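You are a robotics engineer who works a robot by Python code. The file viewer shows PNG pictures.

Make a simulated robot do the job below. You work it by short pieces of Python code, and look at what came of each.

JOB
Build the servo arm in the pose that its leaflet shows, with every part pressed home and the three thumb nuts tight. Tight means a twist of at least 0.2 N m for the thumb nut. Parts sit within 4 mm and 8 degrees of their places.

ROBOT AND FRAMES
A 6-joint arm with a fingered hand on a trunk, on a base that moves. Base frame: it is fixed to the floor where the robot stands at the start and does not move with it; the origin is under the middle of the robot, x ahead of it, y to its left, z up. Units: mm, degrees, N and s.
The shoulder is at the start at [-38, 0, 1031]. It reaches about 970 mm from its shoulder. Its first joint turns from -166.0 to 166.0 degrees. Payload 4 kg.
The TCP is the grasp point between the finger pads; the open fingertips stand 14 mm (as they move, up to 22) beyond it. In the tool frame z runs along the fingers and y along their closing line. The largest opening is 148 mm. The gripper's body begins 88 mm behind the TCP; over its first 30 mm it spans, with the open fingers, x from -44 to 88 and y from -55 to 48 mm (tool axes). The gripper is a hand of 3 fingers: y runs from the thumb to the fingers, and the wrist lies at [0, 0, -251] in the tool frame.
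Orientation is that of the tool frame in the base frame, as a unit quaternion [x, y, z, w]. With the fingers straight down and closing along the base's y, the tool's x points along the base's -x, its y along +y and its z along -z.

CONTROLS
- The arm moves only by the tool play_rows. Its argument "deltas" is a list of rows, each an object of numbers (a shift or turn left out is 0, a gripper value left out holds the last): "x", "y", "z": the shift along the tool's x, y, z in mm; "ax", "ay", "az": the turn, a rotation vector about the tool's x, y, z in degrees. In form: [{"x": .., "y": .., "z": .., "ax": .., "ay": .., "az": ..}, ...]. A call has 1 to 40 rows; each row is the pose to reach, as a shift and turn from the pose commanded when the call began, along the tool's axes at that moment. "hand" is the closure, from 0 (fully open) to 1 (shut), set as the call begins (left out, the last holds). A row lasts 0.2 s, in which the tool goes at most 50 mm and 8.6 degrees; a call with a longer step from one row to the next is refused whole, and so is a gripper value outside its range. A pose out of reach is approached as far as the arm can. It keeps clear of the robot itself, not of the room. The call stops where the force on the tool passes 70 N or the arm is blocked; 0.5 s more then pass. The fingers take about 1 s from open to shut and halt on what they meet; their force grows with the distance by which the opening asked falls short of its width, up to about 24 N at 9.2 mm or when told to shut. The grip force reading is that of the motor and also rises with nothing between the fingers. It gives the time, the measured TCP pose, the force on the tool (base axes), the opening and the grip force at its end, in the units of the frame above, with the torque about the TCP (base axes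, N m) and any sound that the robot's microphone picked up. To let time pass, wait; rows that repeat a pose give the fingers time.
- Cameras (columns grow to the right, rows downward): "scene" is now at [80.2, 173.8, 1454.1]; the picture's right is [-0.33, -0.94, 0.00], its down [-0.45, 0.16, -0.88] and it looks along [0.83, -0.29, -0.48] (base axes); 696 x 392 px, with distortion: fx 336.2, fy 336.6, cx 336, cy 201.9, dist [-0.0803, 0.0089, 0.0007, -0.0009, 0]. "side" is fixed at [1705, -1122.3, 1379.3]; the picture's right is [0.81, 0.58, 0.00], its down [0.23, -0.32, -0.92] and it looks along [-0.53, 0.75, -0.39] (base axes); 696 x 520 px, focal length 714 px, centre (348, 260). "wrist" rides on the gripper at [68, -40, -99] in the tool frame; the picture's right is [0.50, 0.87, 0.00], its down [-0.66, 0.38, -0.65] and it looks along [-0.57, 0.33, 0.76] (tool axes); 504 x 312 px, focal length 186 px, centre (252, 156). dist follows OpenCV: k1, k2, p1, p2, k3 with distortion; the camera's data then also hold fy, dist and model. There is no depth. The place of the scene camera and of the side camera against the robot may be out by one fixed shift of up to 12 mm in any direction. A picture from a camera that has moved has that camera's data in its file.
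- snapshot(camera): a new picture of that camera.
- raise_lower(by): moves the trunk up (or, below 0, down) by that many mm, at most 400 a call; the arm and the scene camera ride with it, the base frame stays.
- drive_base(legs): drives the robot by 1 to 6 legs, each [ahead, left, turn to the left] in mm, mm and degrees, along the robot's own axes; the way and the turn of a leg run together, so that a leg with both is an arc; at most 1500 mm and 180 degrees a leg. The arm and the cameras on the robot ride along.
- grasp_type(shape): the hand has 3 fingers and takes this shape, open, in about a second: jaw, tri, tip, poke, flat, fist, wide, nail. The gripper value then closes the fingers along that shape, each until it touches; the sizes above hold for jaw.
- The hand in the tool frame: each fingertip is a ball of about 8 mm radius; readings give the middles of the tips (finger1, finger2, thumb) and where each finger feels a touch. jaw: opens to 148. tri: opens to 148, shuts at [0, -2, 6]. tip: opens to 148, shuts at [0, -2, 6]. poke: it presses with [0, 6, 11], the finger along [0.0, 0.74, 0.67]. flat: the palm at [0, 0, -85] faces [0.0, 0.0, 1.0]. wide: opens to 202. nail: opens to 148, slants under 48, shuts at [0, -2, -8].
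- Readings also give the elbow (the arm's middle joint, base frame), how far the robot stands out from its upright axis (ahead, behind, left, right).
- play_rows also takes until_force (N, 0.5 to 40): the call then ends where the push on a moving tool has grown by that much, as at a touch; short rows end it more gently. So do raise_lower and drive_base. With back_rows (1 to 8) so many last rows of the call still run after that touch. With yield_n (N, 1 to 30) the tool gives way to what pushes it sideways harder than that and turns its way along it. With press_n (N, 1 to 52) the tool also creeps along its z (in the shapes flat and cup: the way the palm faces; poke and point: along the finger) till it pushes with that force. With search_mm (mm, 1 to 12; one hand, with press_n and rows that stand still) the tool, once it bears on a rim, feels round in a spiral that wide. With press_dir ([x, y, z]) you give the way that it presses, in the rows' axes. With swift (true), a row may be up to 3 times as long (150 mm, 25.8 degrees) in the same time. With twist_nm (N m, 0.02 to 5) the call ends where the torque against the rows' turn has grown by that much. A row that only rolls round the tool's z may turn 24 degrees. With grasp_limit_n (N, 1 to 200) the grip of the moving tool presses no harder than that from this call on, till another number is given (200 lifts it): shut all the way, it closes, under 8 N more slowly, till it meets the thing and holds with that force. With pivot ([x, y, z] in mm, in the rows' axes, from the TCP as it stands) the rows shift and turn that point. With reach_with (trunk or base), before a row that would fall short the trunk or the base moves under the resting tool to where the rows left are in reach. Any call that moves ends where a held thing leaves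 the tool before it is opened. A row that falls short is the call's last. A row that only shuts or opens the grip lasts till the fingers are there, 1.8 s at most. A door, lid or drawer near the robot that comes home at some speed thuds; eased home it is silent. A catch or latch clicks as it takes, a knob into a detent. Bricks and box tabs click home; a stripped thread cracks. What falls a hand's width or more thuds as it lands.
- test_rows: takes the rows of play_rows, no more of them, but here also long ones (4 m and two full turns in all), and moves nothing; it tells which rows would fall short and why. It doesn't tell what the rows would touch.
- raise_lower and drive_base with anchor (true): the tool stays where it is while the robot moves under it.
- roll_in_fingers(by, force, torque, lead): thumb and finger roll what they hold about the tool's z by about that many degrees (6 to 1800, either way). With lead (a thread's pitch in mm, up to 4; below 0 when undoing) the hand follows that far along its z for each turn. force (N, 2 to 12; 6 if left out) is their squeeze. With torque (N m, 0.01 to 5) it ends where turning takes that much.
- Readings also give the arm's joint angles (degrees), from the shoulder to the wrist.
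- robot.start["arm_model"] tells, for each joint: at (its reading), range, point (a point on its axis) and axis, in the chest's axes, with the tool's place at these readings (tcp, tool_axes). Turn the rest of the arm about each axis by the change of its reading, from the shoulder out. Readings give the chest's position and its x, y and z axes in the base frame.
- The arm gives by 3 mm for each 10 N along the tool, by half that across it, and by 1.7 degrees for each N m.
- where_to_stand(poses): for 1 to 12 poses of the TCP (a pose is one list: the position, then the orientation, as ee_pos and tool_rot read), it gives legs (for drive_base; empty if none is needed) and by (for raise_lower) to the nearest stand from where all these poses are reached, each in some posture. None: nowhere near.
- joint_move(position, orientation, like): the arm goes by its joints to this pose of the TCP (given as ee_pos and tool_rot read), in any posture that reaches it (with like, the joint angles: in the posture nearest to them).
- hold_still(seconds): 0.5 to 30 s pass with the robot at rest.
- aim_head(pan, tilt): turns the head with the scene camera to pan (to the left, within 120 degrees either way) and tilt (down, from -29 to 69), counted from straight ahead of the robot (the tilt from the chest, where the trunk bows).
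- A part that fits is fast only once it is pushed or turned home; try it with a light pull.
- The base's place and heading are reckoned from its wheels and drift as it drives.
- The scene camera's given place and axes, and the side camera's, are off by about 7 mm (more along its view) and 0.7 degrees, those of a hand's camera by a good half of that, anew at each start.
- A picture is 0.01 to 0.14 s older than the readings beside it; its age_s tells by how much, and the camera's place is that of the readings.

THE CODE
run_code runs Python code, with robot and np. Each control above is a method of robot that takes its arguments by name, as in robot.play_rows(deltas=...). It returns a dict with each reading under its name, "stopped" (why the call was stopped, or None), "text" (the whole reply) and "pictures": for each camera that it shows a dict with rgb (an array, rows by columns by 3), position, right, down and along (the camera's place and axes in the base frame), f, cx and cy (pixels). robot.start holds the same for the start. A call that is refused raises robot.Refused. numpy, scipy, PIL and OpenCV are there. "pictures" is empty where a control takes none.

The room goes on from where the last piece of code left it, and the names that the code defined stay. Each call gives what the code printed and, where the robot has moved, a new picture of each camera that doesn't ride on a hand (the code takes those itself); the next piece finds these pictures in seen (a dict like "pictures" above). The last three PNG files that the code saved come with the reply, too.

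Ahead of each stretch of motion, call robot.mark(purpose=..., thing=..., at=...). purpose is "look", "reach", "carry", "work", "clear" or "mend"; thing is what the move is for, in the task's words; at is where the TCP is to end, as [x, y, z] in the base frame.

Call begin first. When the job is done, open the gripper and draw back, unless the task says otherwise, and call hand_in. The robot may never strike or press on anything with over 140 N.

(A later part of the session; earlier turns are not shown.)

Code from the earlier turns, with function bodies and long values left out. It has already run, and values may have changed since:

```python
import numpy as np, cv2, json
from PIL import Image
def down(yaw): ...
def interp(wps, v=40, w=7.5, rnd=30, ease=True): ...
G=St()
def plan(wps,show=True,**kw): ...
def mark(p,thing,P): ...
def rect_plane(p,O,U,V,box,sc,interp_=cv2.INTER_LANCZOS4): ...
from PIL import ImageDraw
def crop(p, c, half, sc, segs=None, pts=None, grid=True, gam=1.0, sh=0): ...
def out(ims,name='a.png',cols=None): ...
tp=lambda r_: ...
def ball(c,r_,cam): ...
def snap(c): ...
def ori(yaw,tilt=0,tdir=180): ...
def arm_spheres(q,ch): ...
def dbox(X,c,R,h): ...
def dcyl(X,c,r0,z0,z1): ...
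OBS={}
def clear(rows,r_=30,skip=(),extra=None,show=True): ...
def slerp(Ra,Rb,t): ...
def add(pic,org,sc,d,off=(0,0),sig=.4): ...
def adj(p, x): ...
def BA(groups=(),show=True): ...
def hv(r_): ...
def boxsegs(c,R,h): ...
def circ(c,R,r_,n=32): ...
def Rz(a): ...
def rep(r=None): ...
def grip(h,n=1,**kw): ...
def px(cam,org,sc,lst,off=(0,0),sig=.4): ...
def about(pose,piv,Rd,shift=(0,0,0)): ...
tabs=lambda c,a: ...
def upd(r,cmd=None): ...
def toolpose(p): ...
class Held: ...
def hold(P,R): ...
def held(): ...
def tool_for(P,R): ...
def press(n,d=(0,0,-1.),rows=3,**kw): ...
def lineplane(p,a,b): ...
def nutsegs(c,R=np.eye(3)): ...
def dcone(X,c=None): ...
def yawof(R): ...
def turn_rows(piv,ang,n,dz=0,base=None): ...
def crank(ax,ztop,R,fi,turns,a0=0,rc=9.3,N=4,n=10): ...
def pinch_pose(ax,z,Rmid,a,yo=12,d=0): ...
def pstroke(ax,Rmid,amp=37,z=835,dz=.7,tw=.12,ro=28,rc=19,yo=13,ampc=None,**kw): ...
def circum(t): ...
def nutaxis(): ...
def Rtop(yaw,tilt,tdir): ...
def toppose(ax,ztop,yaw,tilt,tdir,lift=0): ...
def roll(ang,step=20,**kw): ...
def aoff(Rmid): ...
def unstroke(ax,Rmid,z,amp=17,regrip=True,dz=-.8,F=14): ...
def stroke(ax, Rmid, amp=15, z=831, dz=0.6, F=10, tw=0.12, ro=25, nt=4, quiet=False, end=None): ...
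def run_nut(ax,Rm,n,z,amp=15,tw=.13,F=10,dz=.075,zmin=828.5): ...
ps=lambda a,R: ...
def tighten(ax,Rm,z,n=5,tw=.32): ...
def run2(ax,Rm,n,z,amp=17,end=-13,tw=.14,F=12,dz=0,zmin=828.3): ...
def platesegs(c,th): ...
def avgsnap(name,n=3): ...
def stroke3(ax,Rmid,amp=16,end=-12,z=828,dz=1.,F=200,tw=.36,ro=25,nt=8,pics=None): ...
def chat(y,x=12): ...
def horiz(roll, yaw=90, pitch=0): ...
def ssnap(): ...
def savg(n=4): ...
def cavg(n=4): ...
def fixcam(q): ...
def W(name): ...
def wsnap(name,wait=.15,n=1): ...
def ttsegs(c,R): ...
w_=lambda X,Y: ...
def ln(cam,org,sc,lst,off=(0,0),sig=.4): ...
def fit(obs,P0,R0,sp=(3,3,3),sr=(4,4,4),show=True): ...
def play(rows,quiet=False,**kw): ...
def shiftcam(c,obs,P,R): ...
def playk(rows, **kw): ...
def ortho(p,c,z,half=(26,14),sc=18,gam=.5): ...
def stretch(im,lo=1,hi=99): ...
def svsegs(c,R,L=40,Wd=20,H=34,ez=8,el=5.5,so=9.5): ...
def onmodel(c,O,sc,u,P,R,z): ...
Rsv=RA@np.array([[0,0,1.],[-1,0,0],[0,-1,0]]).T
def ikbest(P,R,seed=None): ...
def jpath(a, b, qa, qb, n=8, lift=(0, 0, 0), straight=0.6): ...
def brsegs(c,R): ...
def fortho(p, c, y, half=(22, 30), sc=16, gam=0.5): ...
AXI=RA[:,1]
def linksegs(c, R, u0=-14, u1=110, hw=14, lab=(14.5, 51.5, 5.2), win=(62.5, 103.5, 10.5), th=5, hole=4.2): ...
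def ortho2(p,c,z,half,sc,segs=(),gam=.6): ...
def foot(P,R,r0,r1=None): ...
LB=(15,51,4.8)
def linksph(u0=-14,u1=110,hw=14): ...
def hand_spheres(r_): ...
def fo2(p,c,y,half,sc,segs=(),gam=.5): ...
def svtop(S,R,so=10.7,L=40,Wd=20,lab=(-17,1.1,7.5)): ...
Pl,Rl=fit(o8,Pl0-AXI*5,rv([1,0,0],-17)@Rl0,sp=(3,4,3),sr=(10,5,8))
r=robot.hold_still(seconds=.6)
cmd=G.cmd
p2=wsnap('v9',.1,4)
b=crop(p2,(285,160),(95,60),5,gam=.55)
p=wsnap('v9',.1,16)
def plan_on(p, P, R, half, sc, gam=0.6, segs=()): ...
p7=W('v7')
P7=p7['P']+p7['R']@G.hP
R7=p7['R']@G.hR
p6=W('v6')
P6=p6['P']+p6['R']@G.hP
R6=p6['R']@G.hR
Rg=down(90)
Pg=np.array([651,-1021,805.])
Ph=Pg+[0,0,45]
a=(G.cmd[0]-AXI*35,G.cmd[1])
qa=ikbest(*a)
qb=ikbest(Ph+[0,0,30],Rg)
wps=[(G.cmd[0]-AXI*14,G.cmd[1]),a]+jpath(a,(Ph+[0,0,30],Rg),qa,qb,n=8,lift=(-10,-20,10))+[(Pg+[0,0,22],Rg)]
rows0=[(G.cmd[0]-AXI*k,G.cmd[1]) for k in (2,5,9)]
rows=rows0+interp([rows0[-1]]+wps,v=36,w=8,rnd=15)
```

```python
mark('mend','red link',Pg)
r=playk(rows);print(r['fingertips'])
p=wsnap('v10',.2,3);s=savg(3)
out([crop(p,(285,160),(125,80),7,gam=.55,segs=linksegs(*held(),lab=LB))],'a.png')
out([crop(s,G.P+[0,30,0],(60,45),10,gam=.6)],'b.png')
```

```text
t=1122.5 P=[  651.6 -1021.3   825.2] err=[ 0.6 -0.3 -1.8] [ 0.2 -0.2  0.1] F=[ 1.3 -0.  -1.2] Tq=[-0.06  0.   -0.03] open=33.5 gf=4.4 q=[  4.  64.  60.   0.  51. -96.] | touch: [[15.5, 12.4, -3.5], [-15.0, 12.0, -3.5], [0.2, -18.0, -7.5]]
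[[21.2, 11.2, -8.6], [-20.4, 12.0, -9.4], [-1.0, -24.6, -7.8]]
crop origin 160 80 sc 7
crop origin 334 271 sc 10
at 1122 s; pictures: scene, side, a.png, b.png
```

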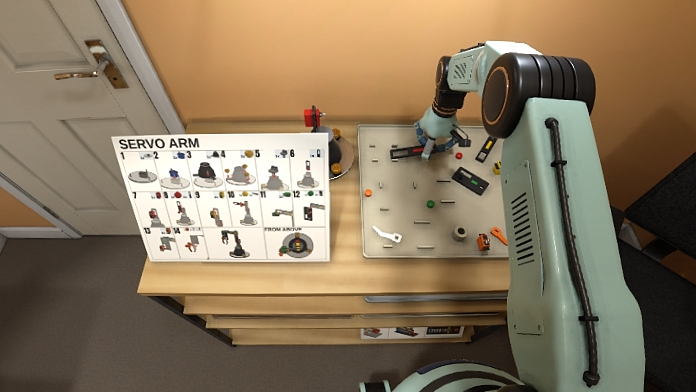

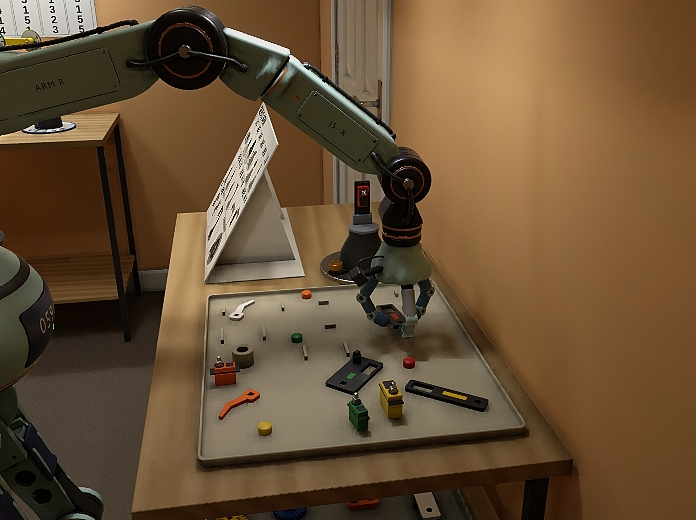

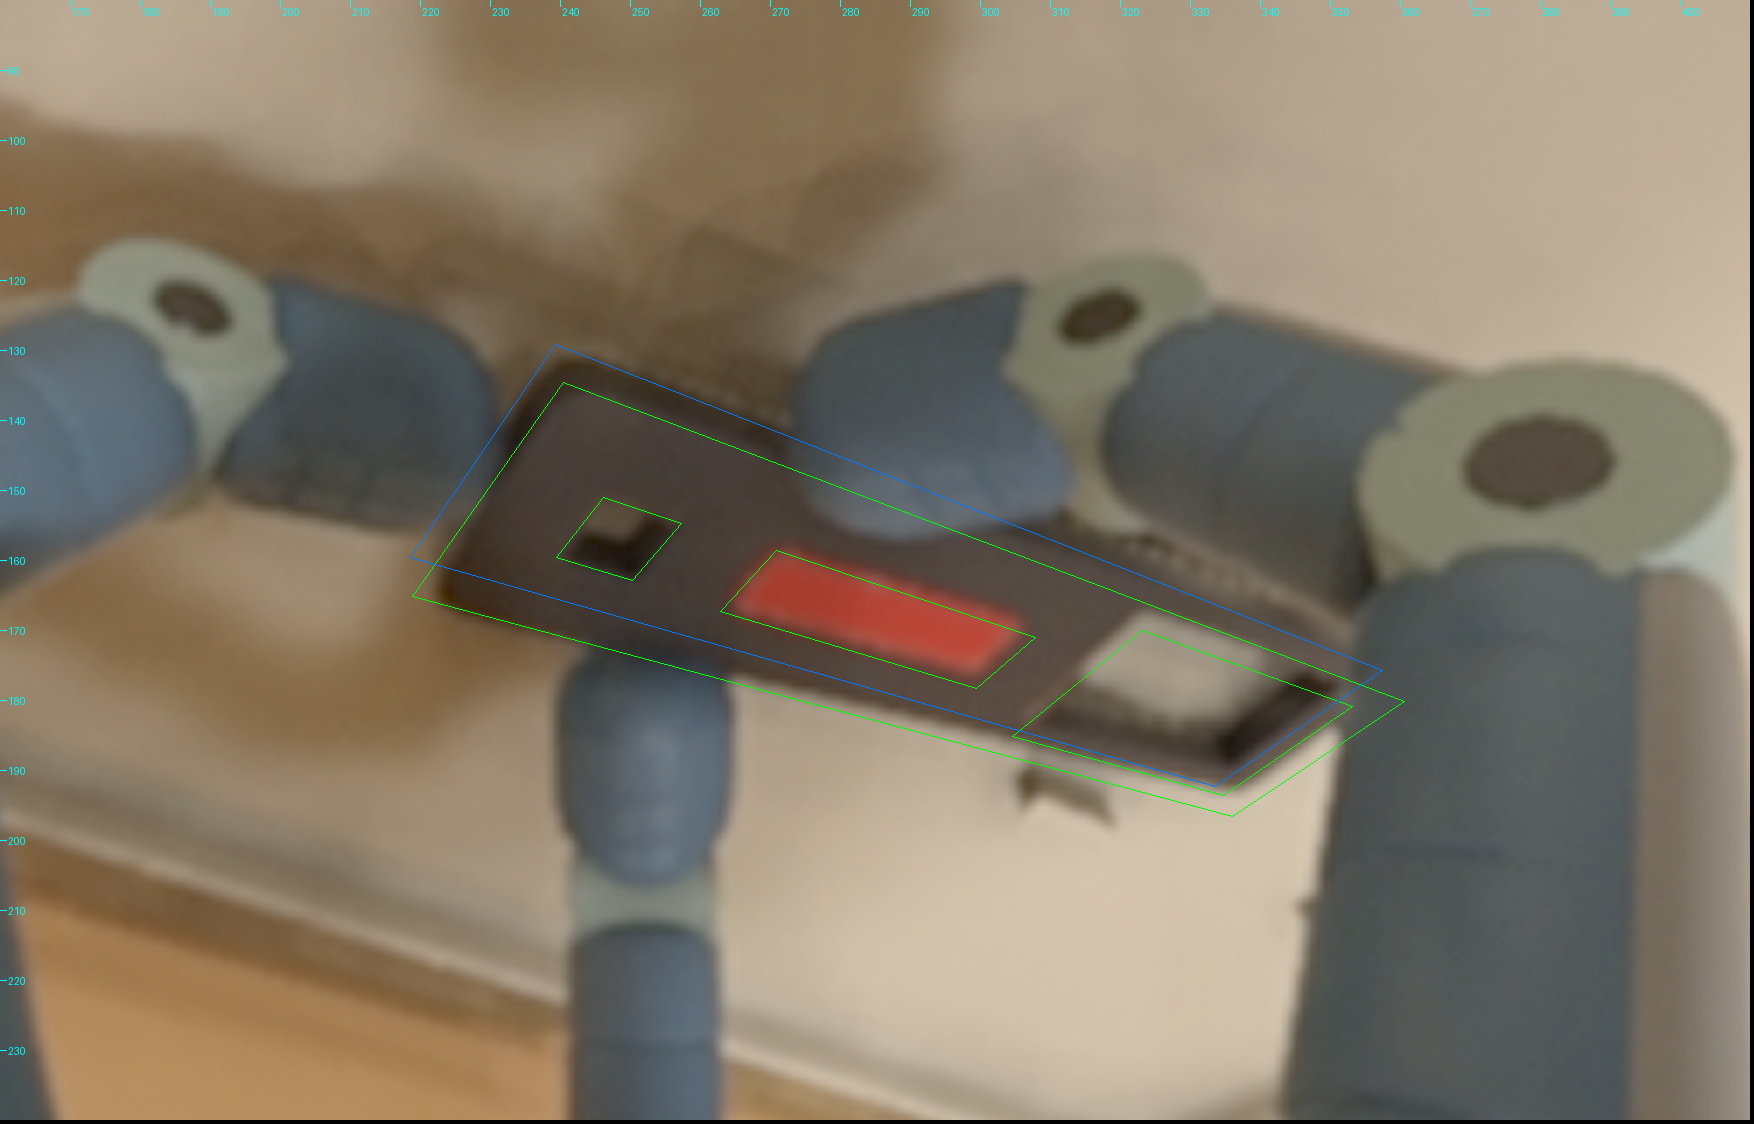

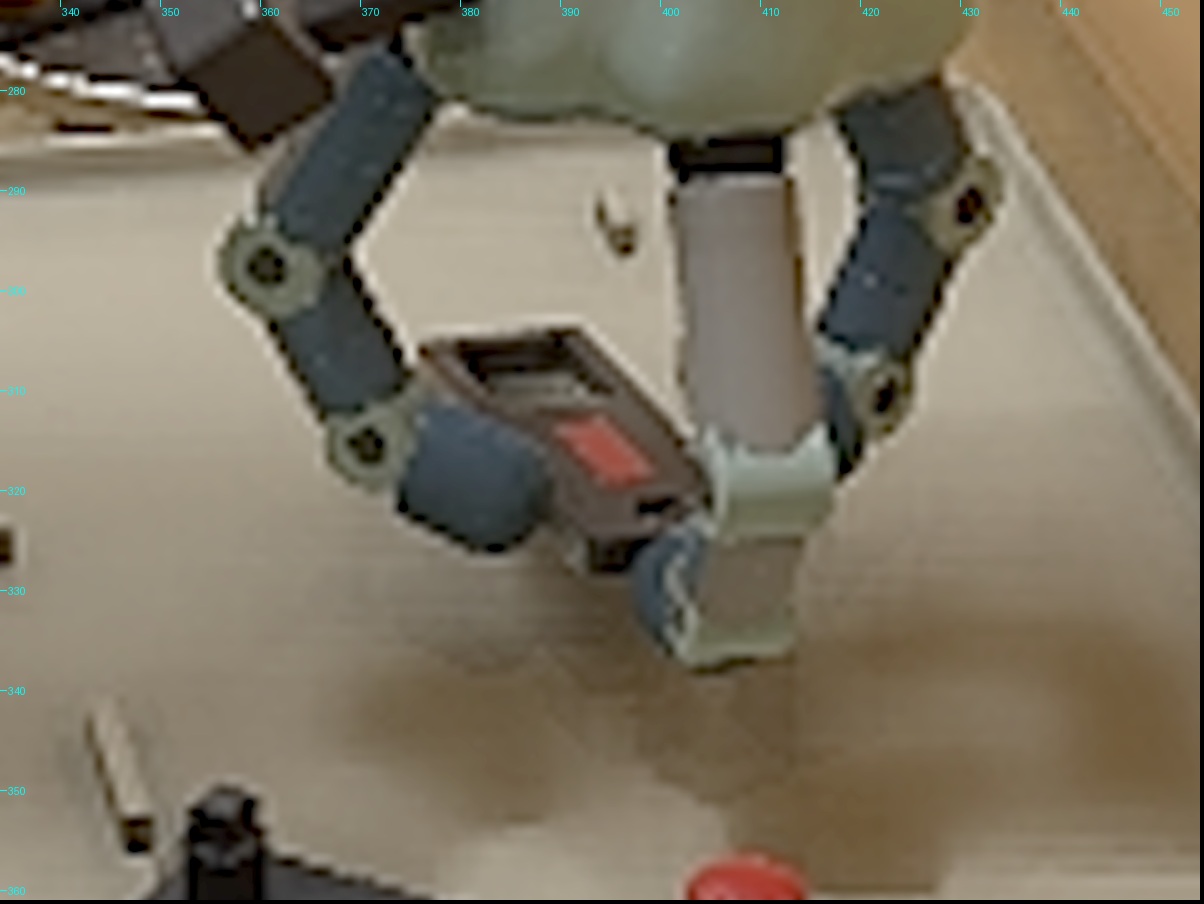

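```python
P0=G.cmd[0].copy()
rows=[(P0-[0,0,k],Rg) for k in (3,6,9,12,15,17,19,21,22.5,24,25.5)]
r=play(rows,until_force=3);print(r['fingertips'])
p=wsnap('v11',.2,3);s=savg(3)
hn=(G.P+G.R@np.array([-.3,-4.4,-5.4]),G.R@np.array([[0,1,0],[1,0,0],[0,0,-1.]]))
out([crop(p,(285,160),(95,60),9,gam=.55,segs=linksegs(*hn,lab=LB))],'a.png')
out([crop(s,G.P+[0,30,0],(50,35),12,gam=.6)],'b.png')
```

```text
t=1125.1 P=[  652.3 -1020.1   803.7] err=[0. 0. 0.] [0. 0. 0.] F=[-0.4  0.1  0.6] Tq=[ 0.01 -0.01 -0.01] open=33.7 gf=5.0 q=[  4.  67.  59.   1.  50. -96.] | touch: [[14.8, 11.9, -3.9], [-15.2, 10.7, -5.2], [0.1, -17.4, -5.7]] | stopped in row 10: the force on the tool changed by as much as was asked; the commanded pose now lies on the row's line, as far along as the tool got
[[20.7, 10.7, -8.7], [-21.1, 10.7, -9.4], [0.1, -24.8, -9.3]]
crop origin 190 100 sc 9
crop origin 344 293 sc 12
at 1125 s; pictures: scene, side, a.png, b.png
```

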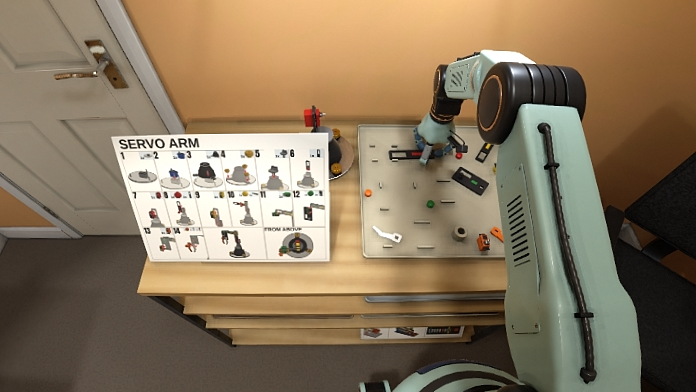

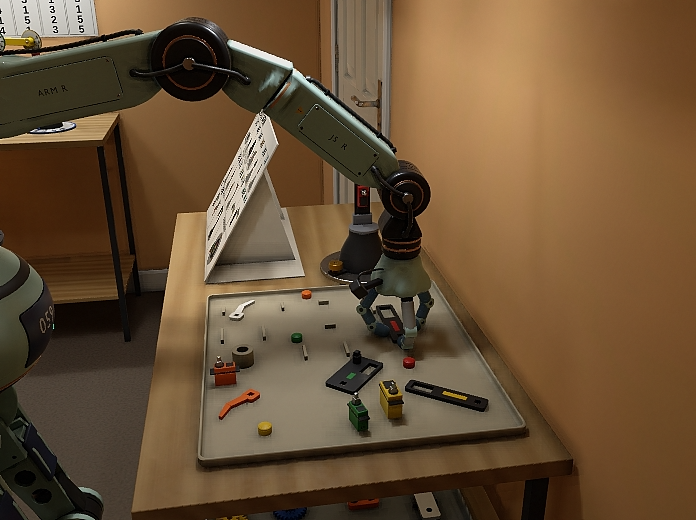

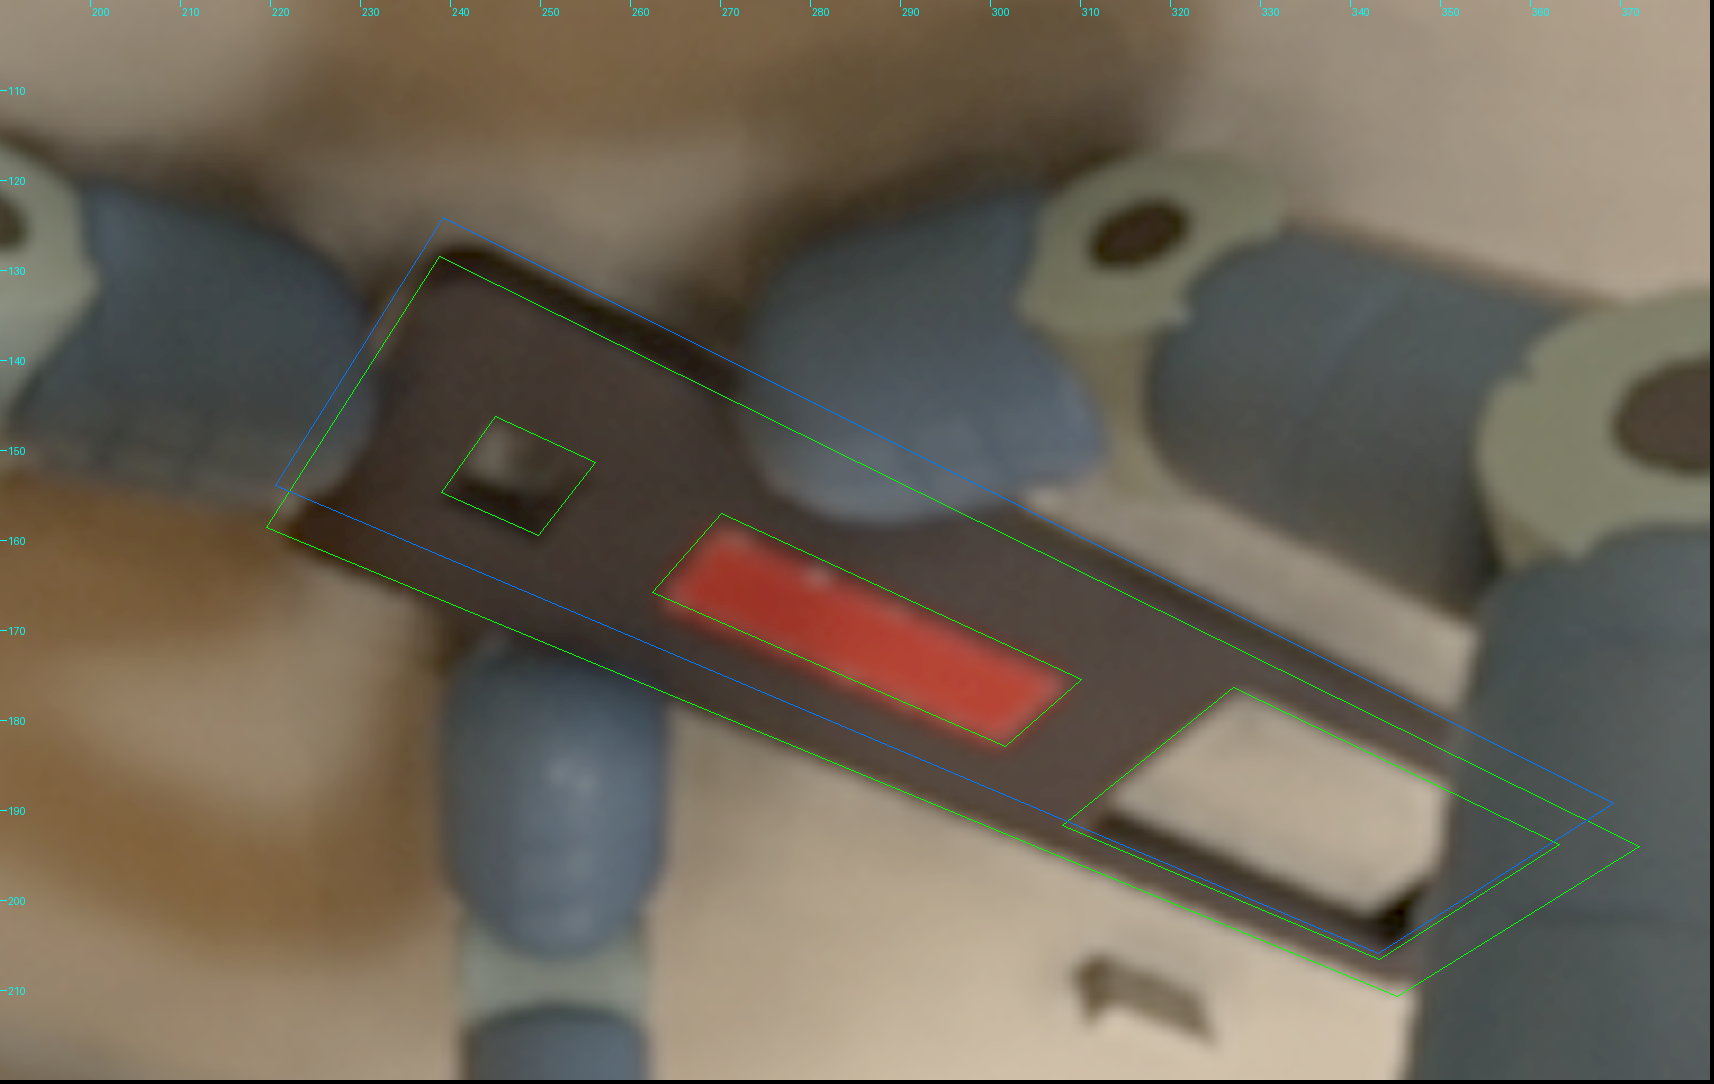

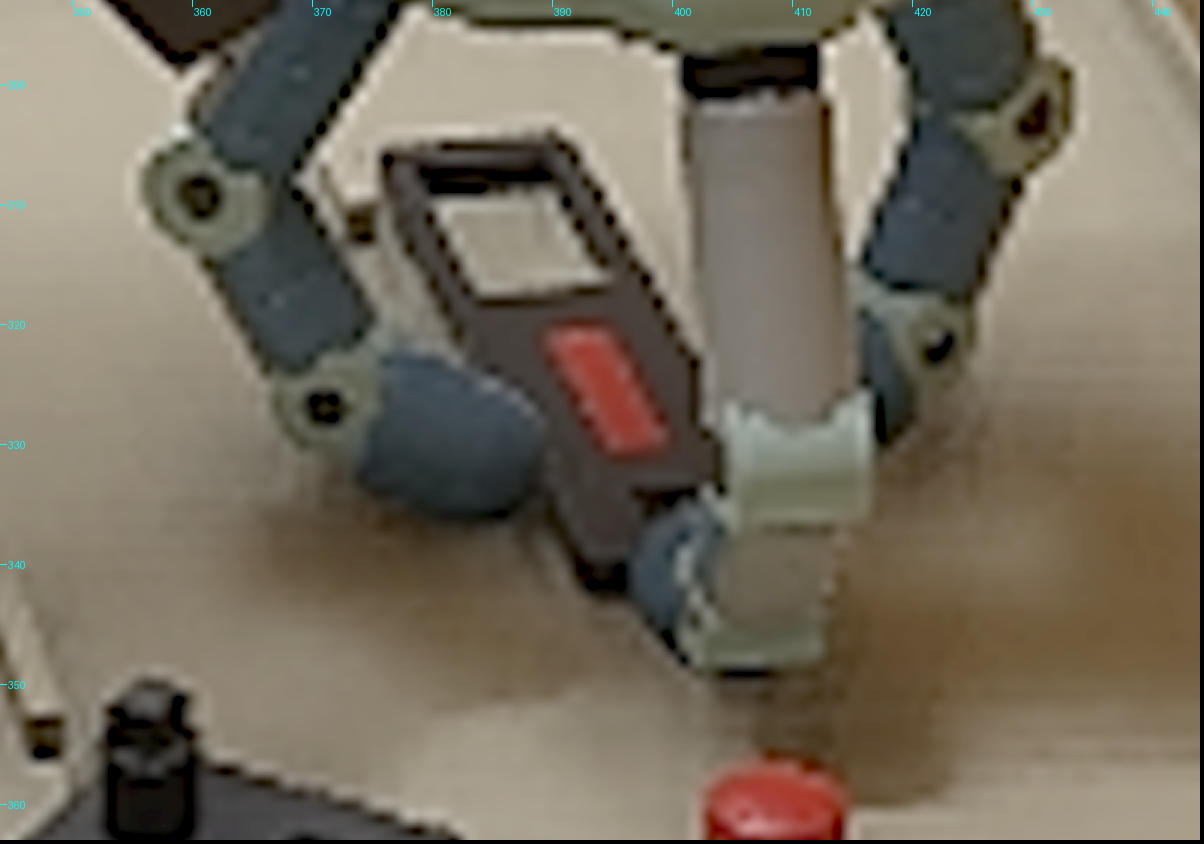

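```python
r=playk([G.cmd]*4,hand=1.0,grasp_limit_n=14);print(r['fingertips'])
P0=G.cmd[0].copy()
r=playk([(P0+[0,0,k],Rg) for k in (3,8,16,24)]);print(r['fingertips'])
p=wsnap('v12',.3,4);s=savg(3)
hn=(G.P+G.R@np.array([-.3,-4.4,-5.4]),G.R@np.array([[0,1,0],[1,0,0],[0,0,-1.]]))
out([crop(p,(285,160),(95,60),9,gam=.55,segs=linksegs(*hn,lab=LB))],'a.png')
c=cavg(4)
out([crop(s,G.P+[0,30,0],(40,30),12,gam=.6),crop(c,(412,150),(35,25),12,gam=.6)],'b.png')
```

```text
t=1126.0 P=[  652.3 -1020.2   803.7] err=[ 0.1 -0.1  0. ] [0. 0. 0.] F=[0.8 0.1 0.8] Tq=[ 0.01 -0.   -0.02] open=32.4 gf=14.5 q=[  4.  67.  59.   1.  50. -96.] | mean force: [0.16, 0.04, 0.5] | touch: [[16.0, 12.4, -2.1], [-15.2, 11.6, -2.9], [1.3, -18.2, -5.0]]
[[20.7, 10.7, -8.7], [-21.1, 10.7, -9.4], [0.0, -23.0, -9.1]]
t=1127.3 P=[  651.6 -1021.3   827.6] err=[-0.6 -1.2 -0.1] [ 0.2 -0.1 -0.3] F=[ 0.4 -0.6 -0.1] Tq=[0.01 0.02 0.  ] open=30.8 gf=13.9 q=[  4.  64.  60.   1.  51. -95.] | touch: [[14.8, 9.7, -2.6], [-14.9, 12.9, -2.7], [0.0, -17.4, -4.4]]
[[19.8, 8.4, -8.9], [-21.2, 11.9, -8.8], [0.6, -22.5, -9.2]]
crop origin 190 100 sc 9
crop origin 354 285 sc 12
crop origin 377 125 sc 12
at 1127 s; pictures: scene, side, a.png, b.png
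```

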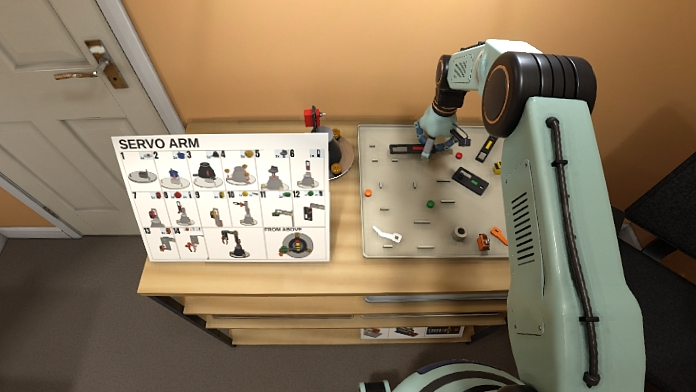

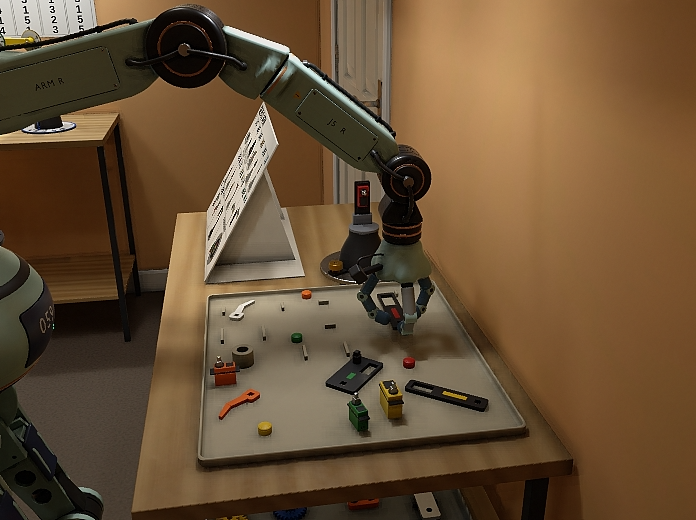

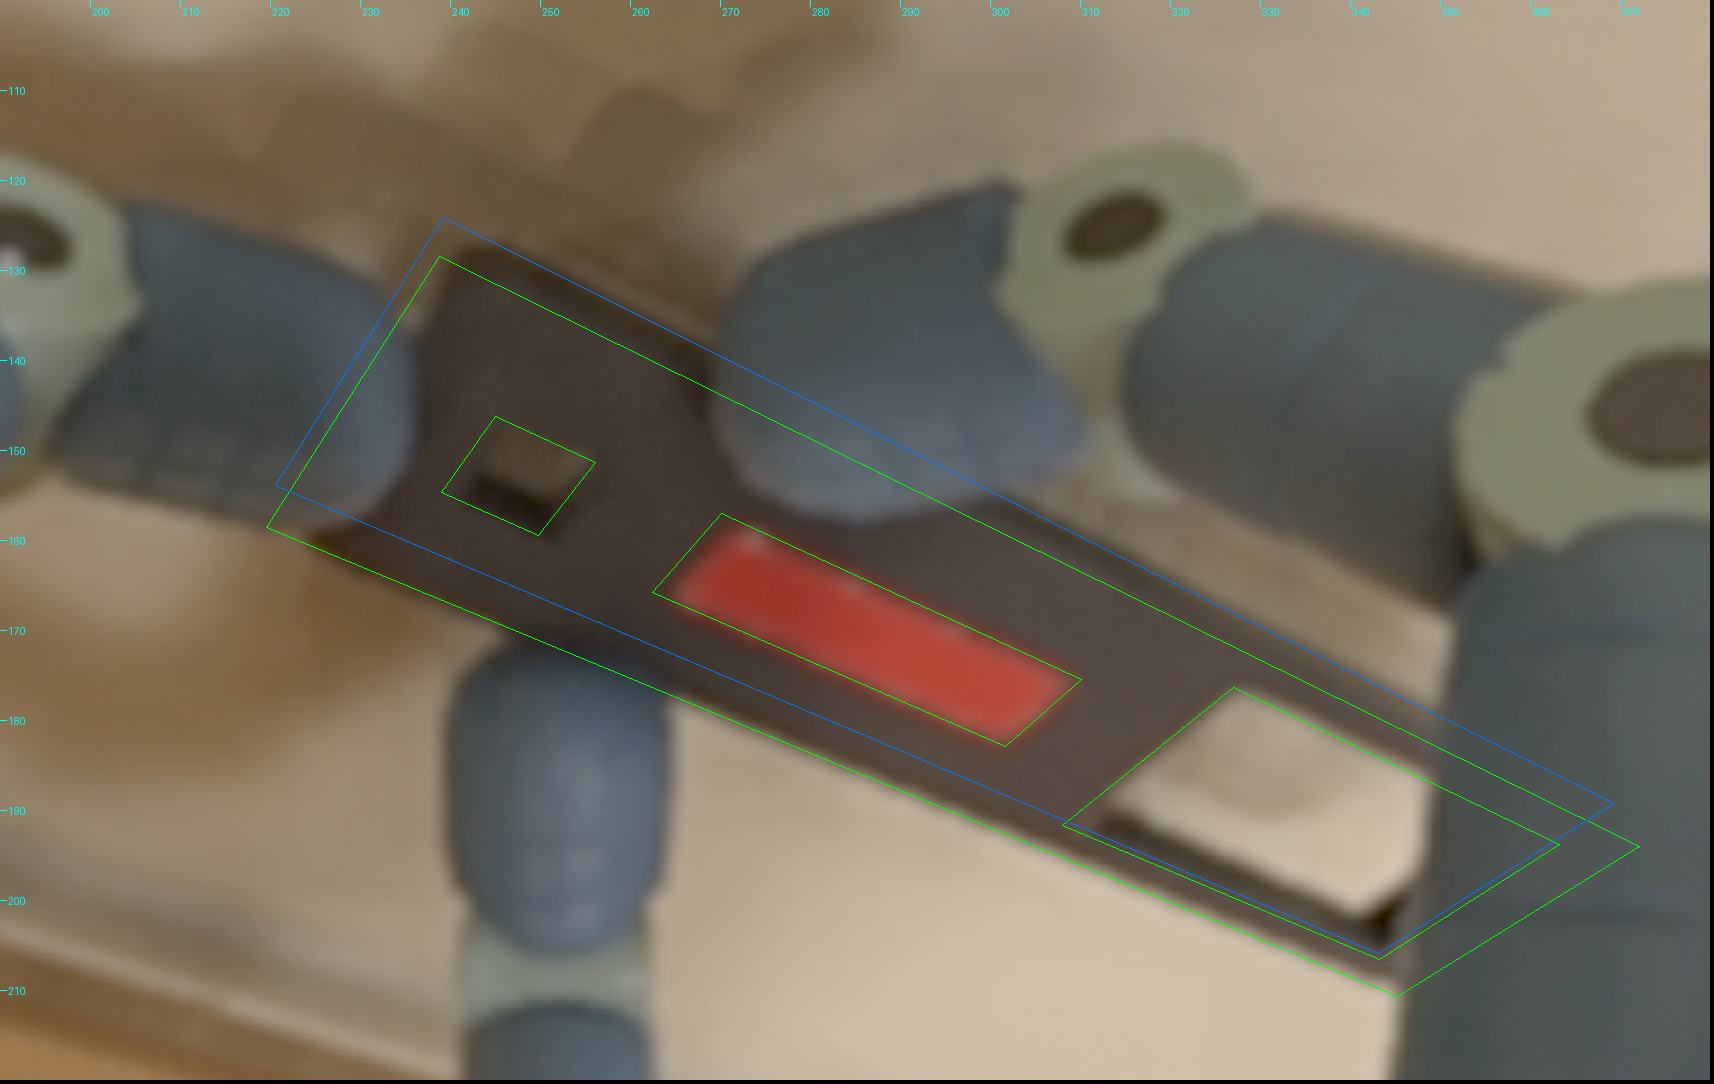

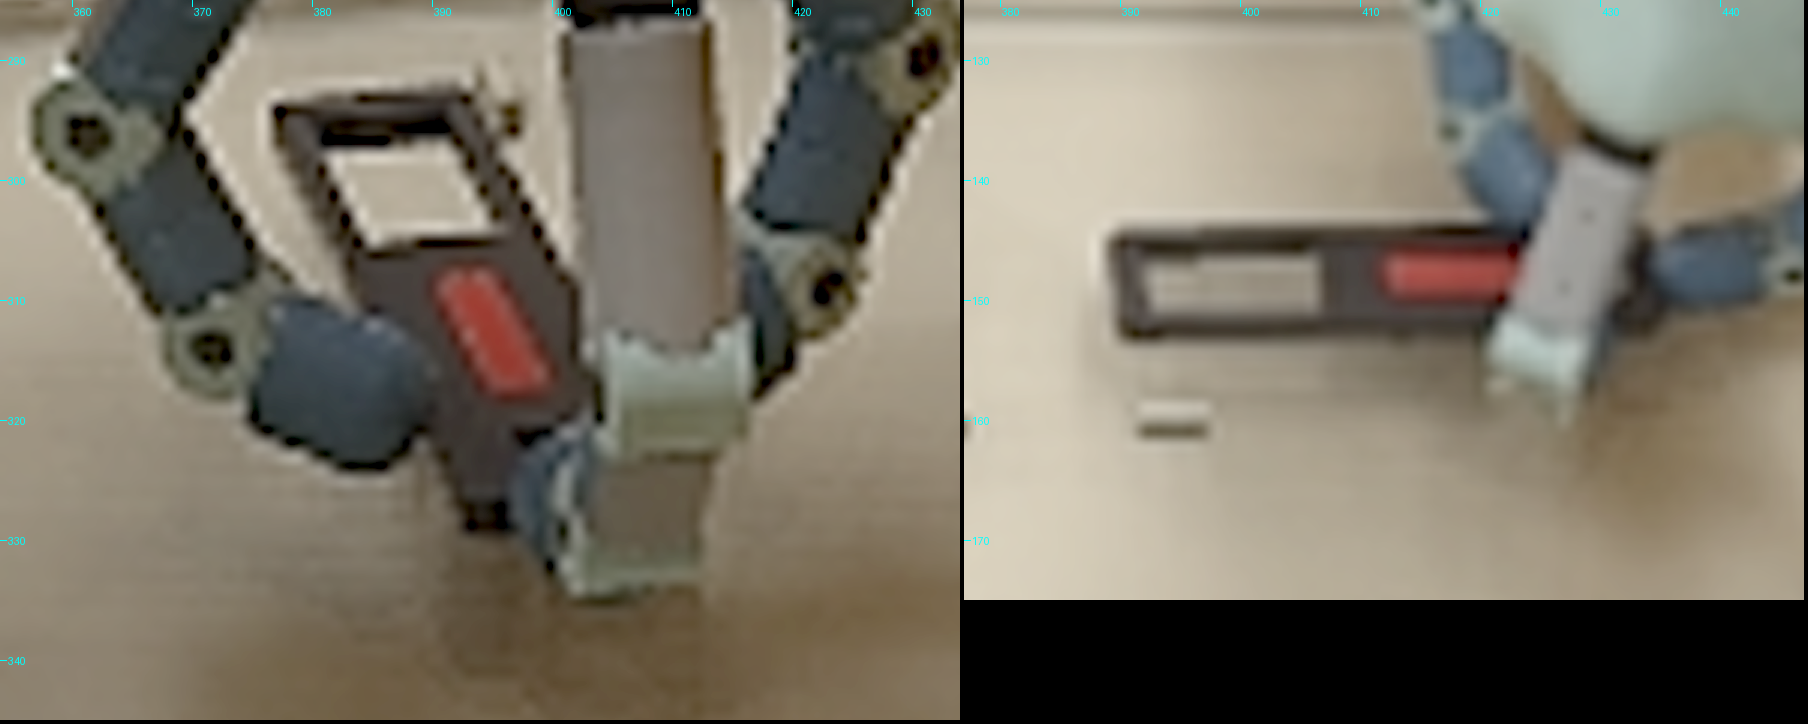

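```python
G.hP=np.array([-.4,-3.6,-5.4]);G.hR=np.array([[0,1,0],[1,0,0],[0,0,-1.]])
S1=np.array([655.3,-721,961.3])
b=tool_for(S1-AXI*28.5,Rsv);b0=(b[0]-AXI*28,b[1]);print(b[0])
a=(G.cmd[0]+[0,0,35],G.cmd[1]);qa=ikbest(*a);qb=ikbest(*b0)
wps=[a]+jpath(a,b0,qa,qb,n=8,lift=(-10,-20,10))+[b]
rows,e=plan(wps,v=38,w=8.2,rnd=18);clear(rows,25,extra=linksph())
mark('carry','red link',tool_for(S1-AXI*7,Rsv)[0])
r=playk(rows,hand=1.0,grasp_limit_n=10);print(r['fingertips'])
p=wsnap('v13',.3,8);c=cavg(6);Pl,Rl=held()
out([fo2(p,(653.5,955),-721,(22,30),16,svtop(S1,Rsv)),fo2(p,(653.5,990),Pl[1],(22,50),10,linksegs(Pl,Rl,lab=LB)[:4]),plan_on(p,Pl,Rl,(9,9),34,.8)],'a.png')
out([crop(c,(322,100),(30,40),14,gam=.7)],'b.png')
```

```text
[ 655.26 -744.1   964.9 ]
n 15 maxerr 0.02 qmin [   2.   61.   46.    0.   53. -131.] qmax [  8.  80.  61.  88.  94. -95.] end [   2.   80.   47.   88.   93. -131.] maxstep [2. 2. 3. 7. 6. 4.]
n 15 maxerr 0.02 qmin [   2.   61.   46.    0.   53. -131.] qmax [  8.  80.  61.  88.  94. -95.] end [   2.   80.   47.   88.   93. -131.] maxstep [2. 2. 3. 7. 6. 4.]
{'table': (43.8, 0, 39), 'cone': (22.6, 14, 26), 'tt': (1.6, 14, 28), 'br': (5.0, 14, 39), 'peg': (59.4, 0, 28), 'rcap': (50.7, 0, 28)}
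t=1130.8 P=[ 656.3 -744.1  965.8] err=[1.  0.  0.9] [-0.   0.2 -0.1] F=[-0.3  0.1 -0.7] Tq=[ 0.02 -0.01  0.01] open=31.2 gf=9.5 q=[   2.   80.   47.   88.   93. -131.] | touch: [[14.9, 10.6, -2.1], [-14.9, 10.9, -2.0], [-3.6, -17.1, -2.4]]
[[19.3, 9.8, -8.5], [-21.4, 9.7, -9.4], [0.1, -21.5, -10.4]]
crop origin 292 60 sc 14
at 1131 s; pictures: scene, side, a.png, b.png
```

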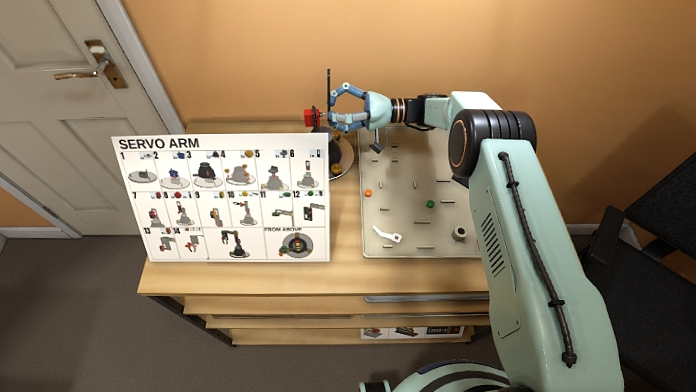

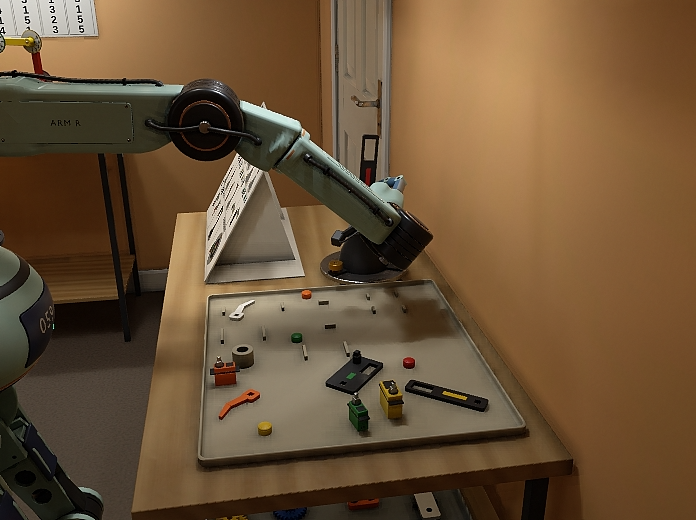

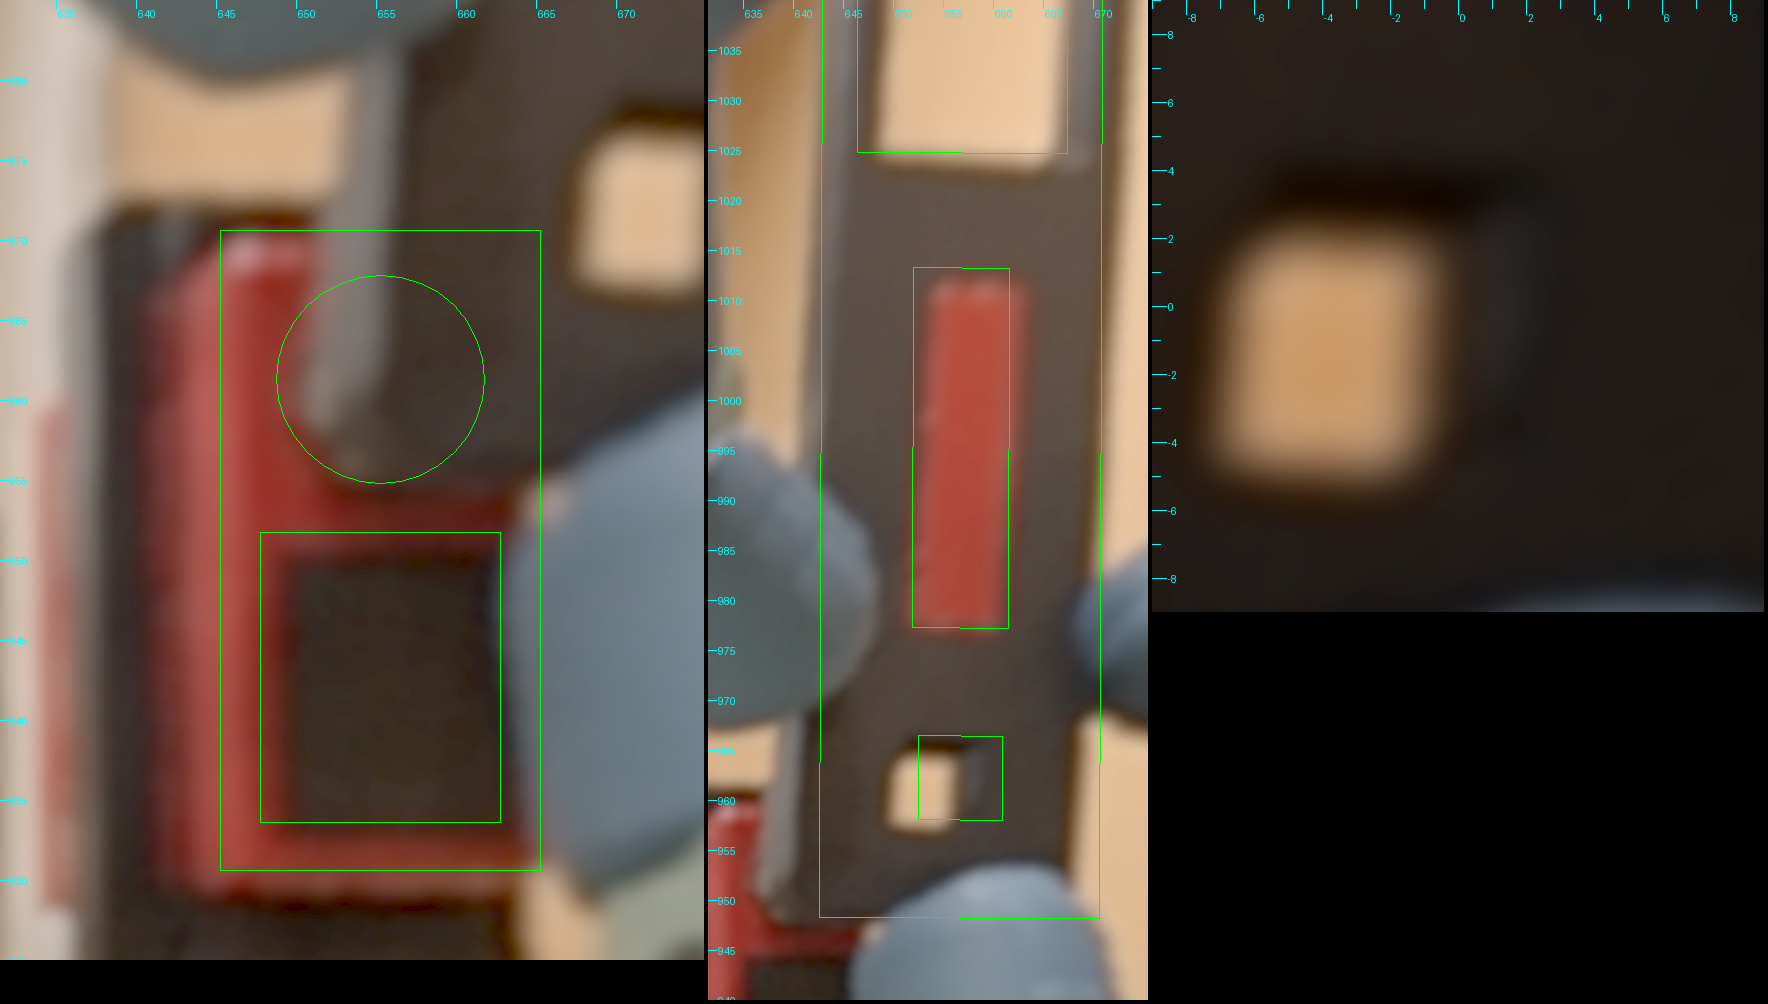

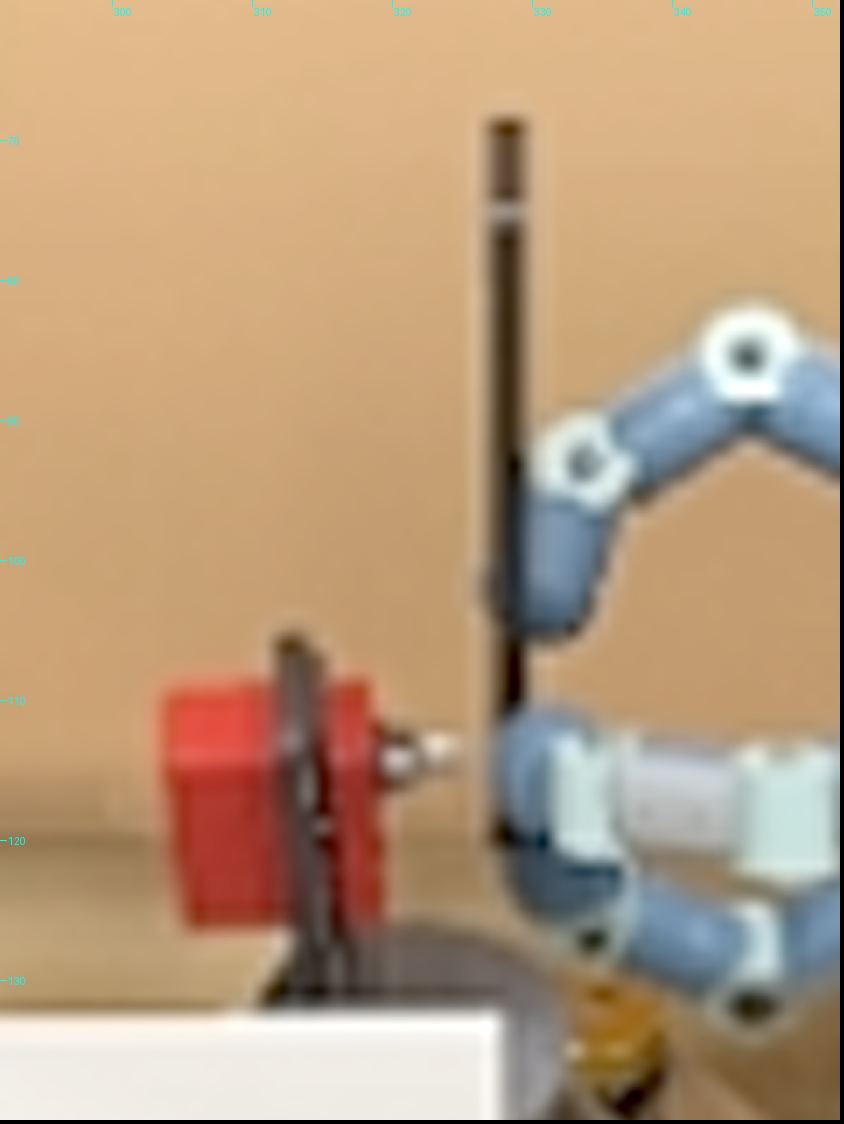

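```python
out([crop(p,(285,150),(95,65),9,gam=.55)],'a.png')
```

```text
crop origin 190 85 sc 9
at 1131 s; pictures: a.png
```

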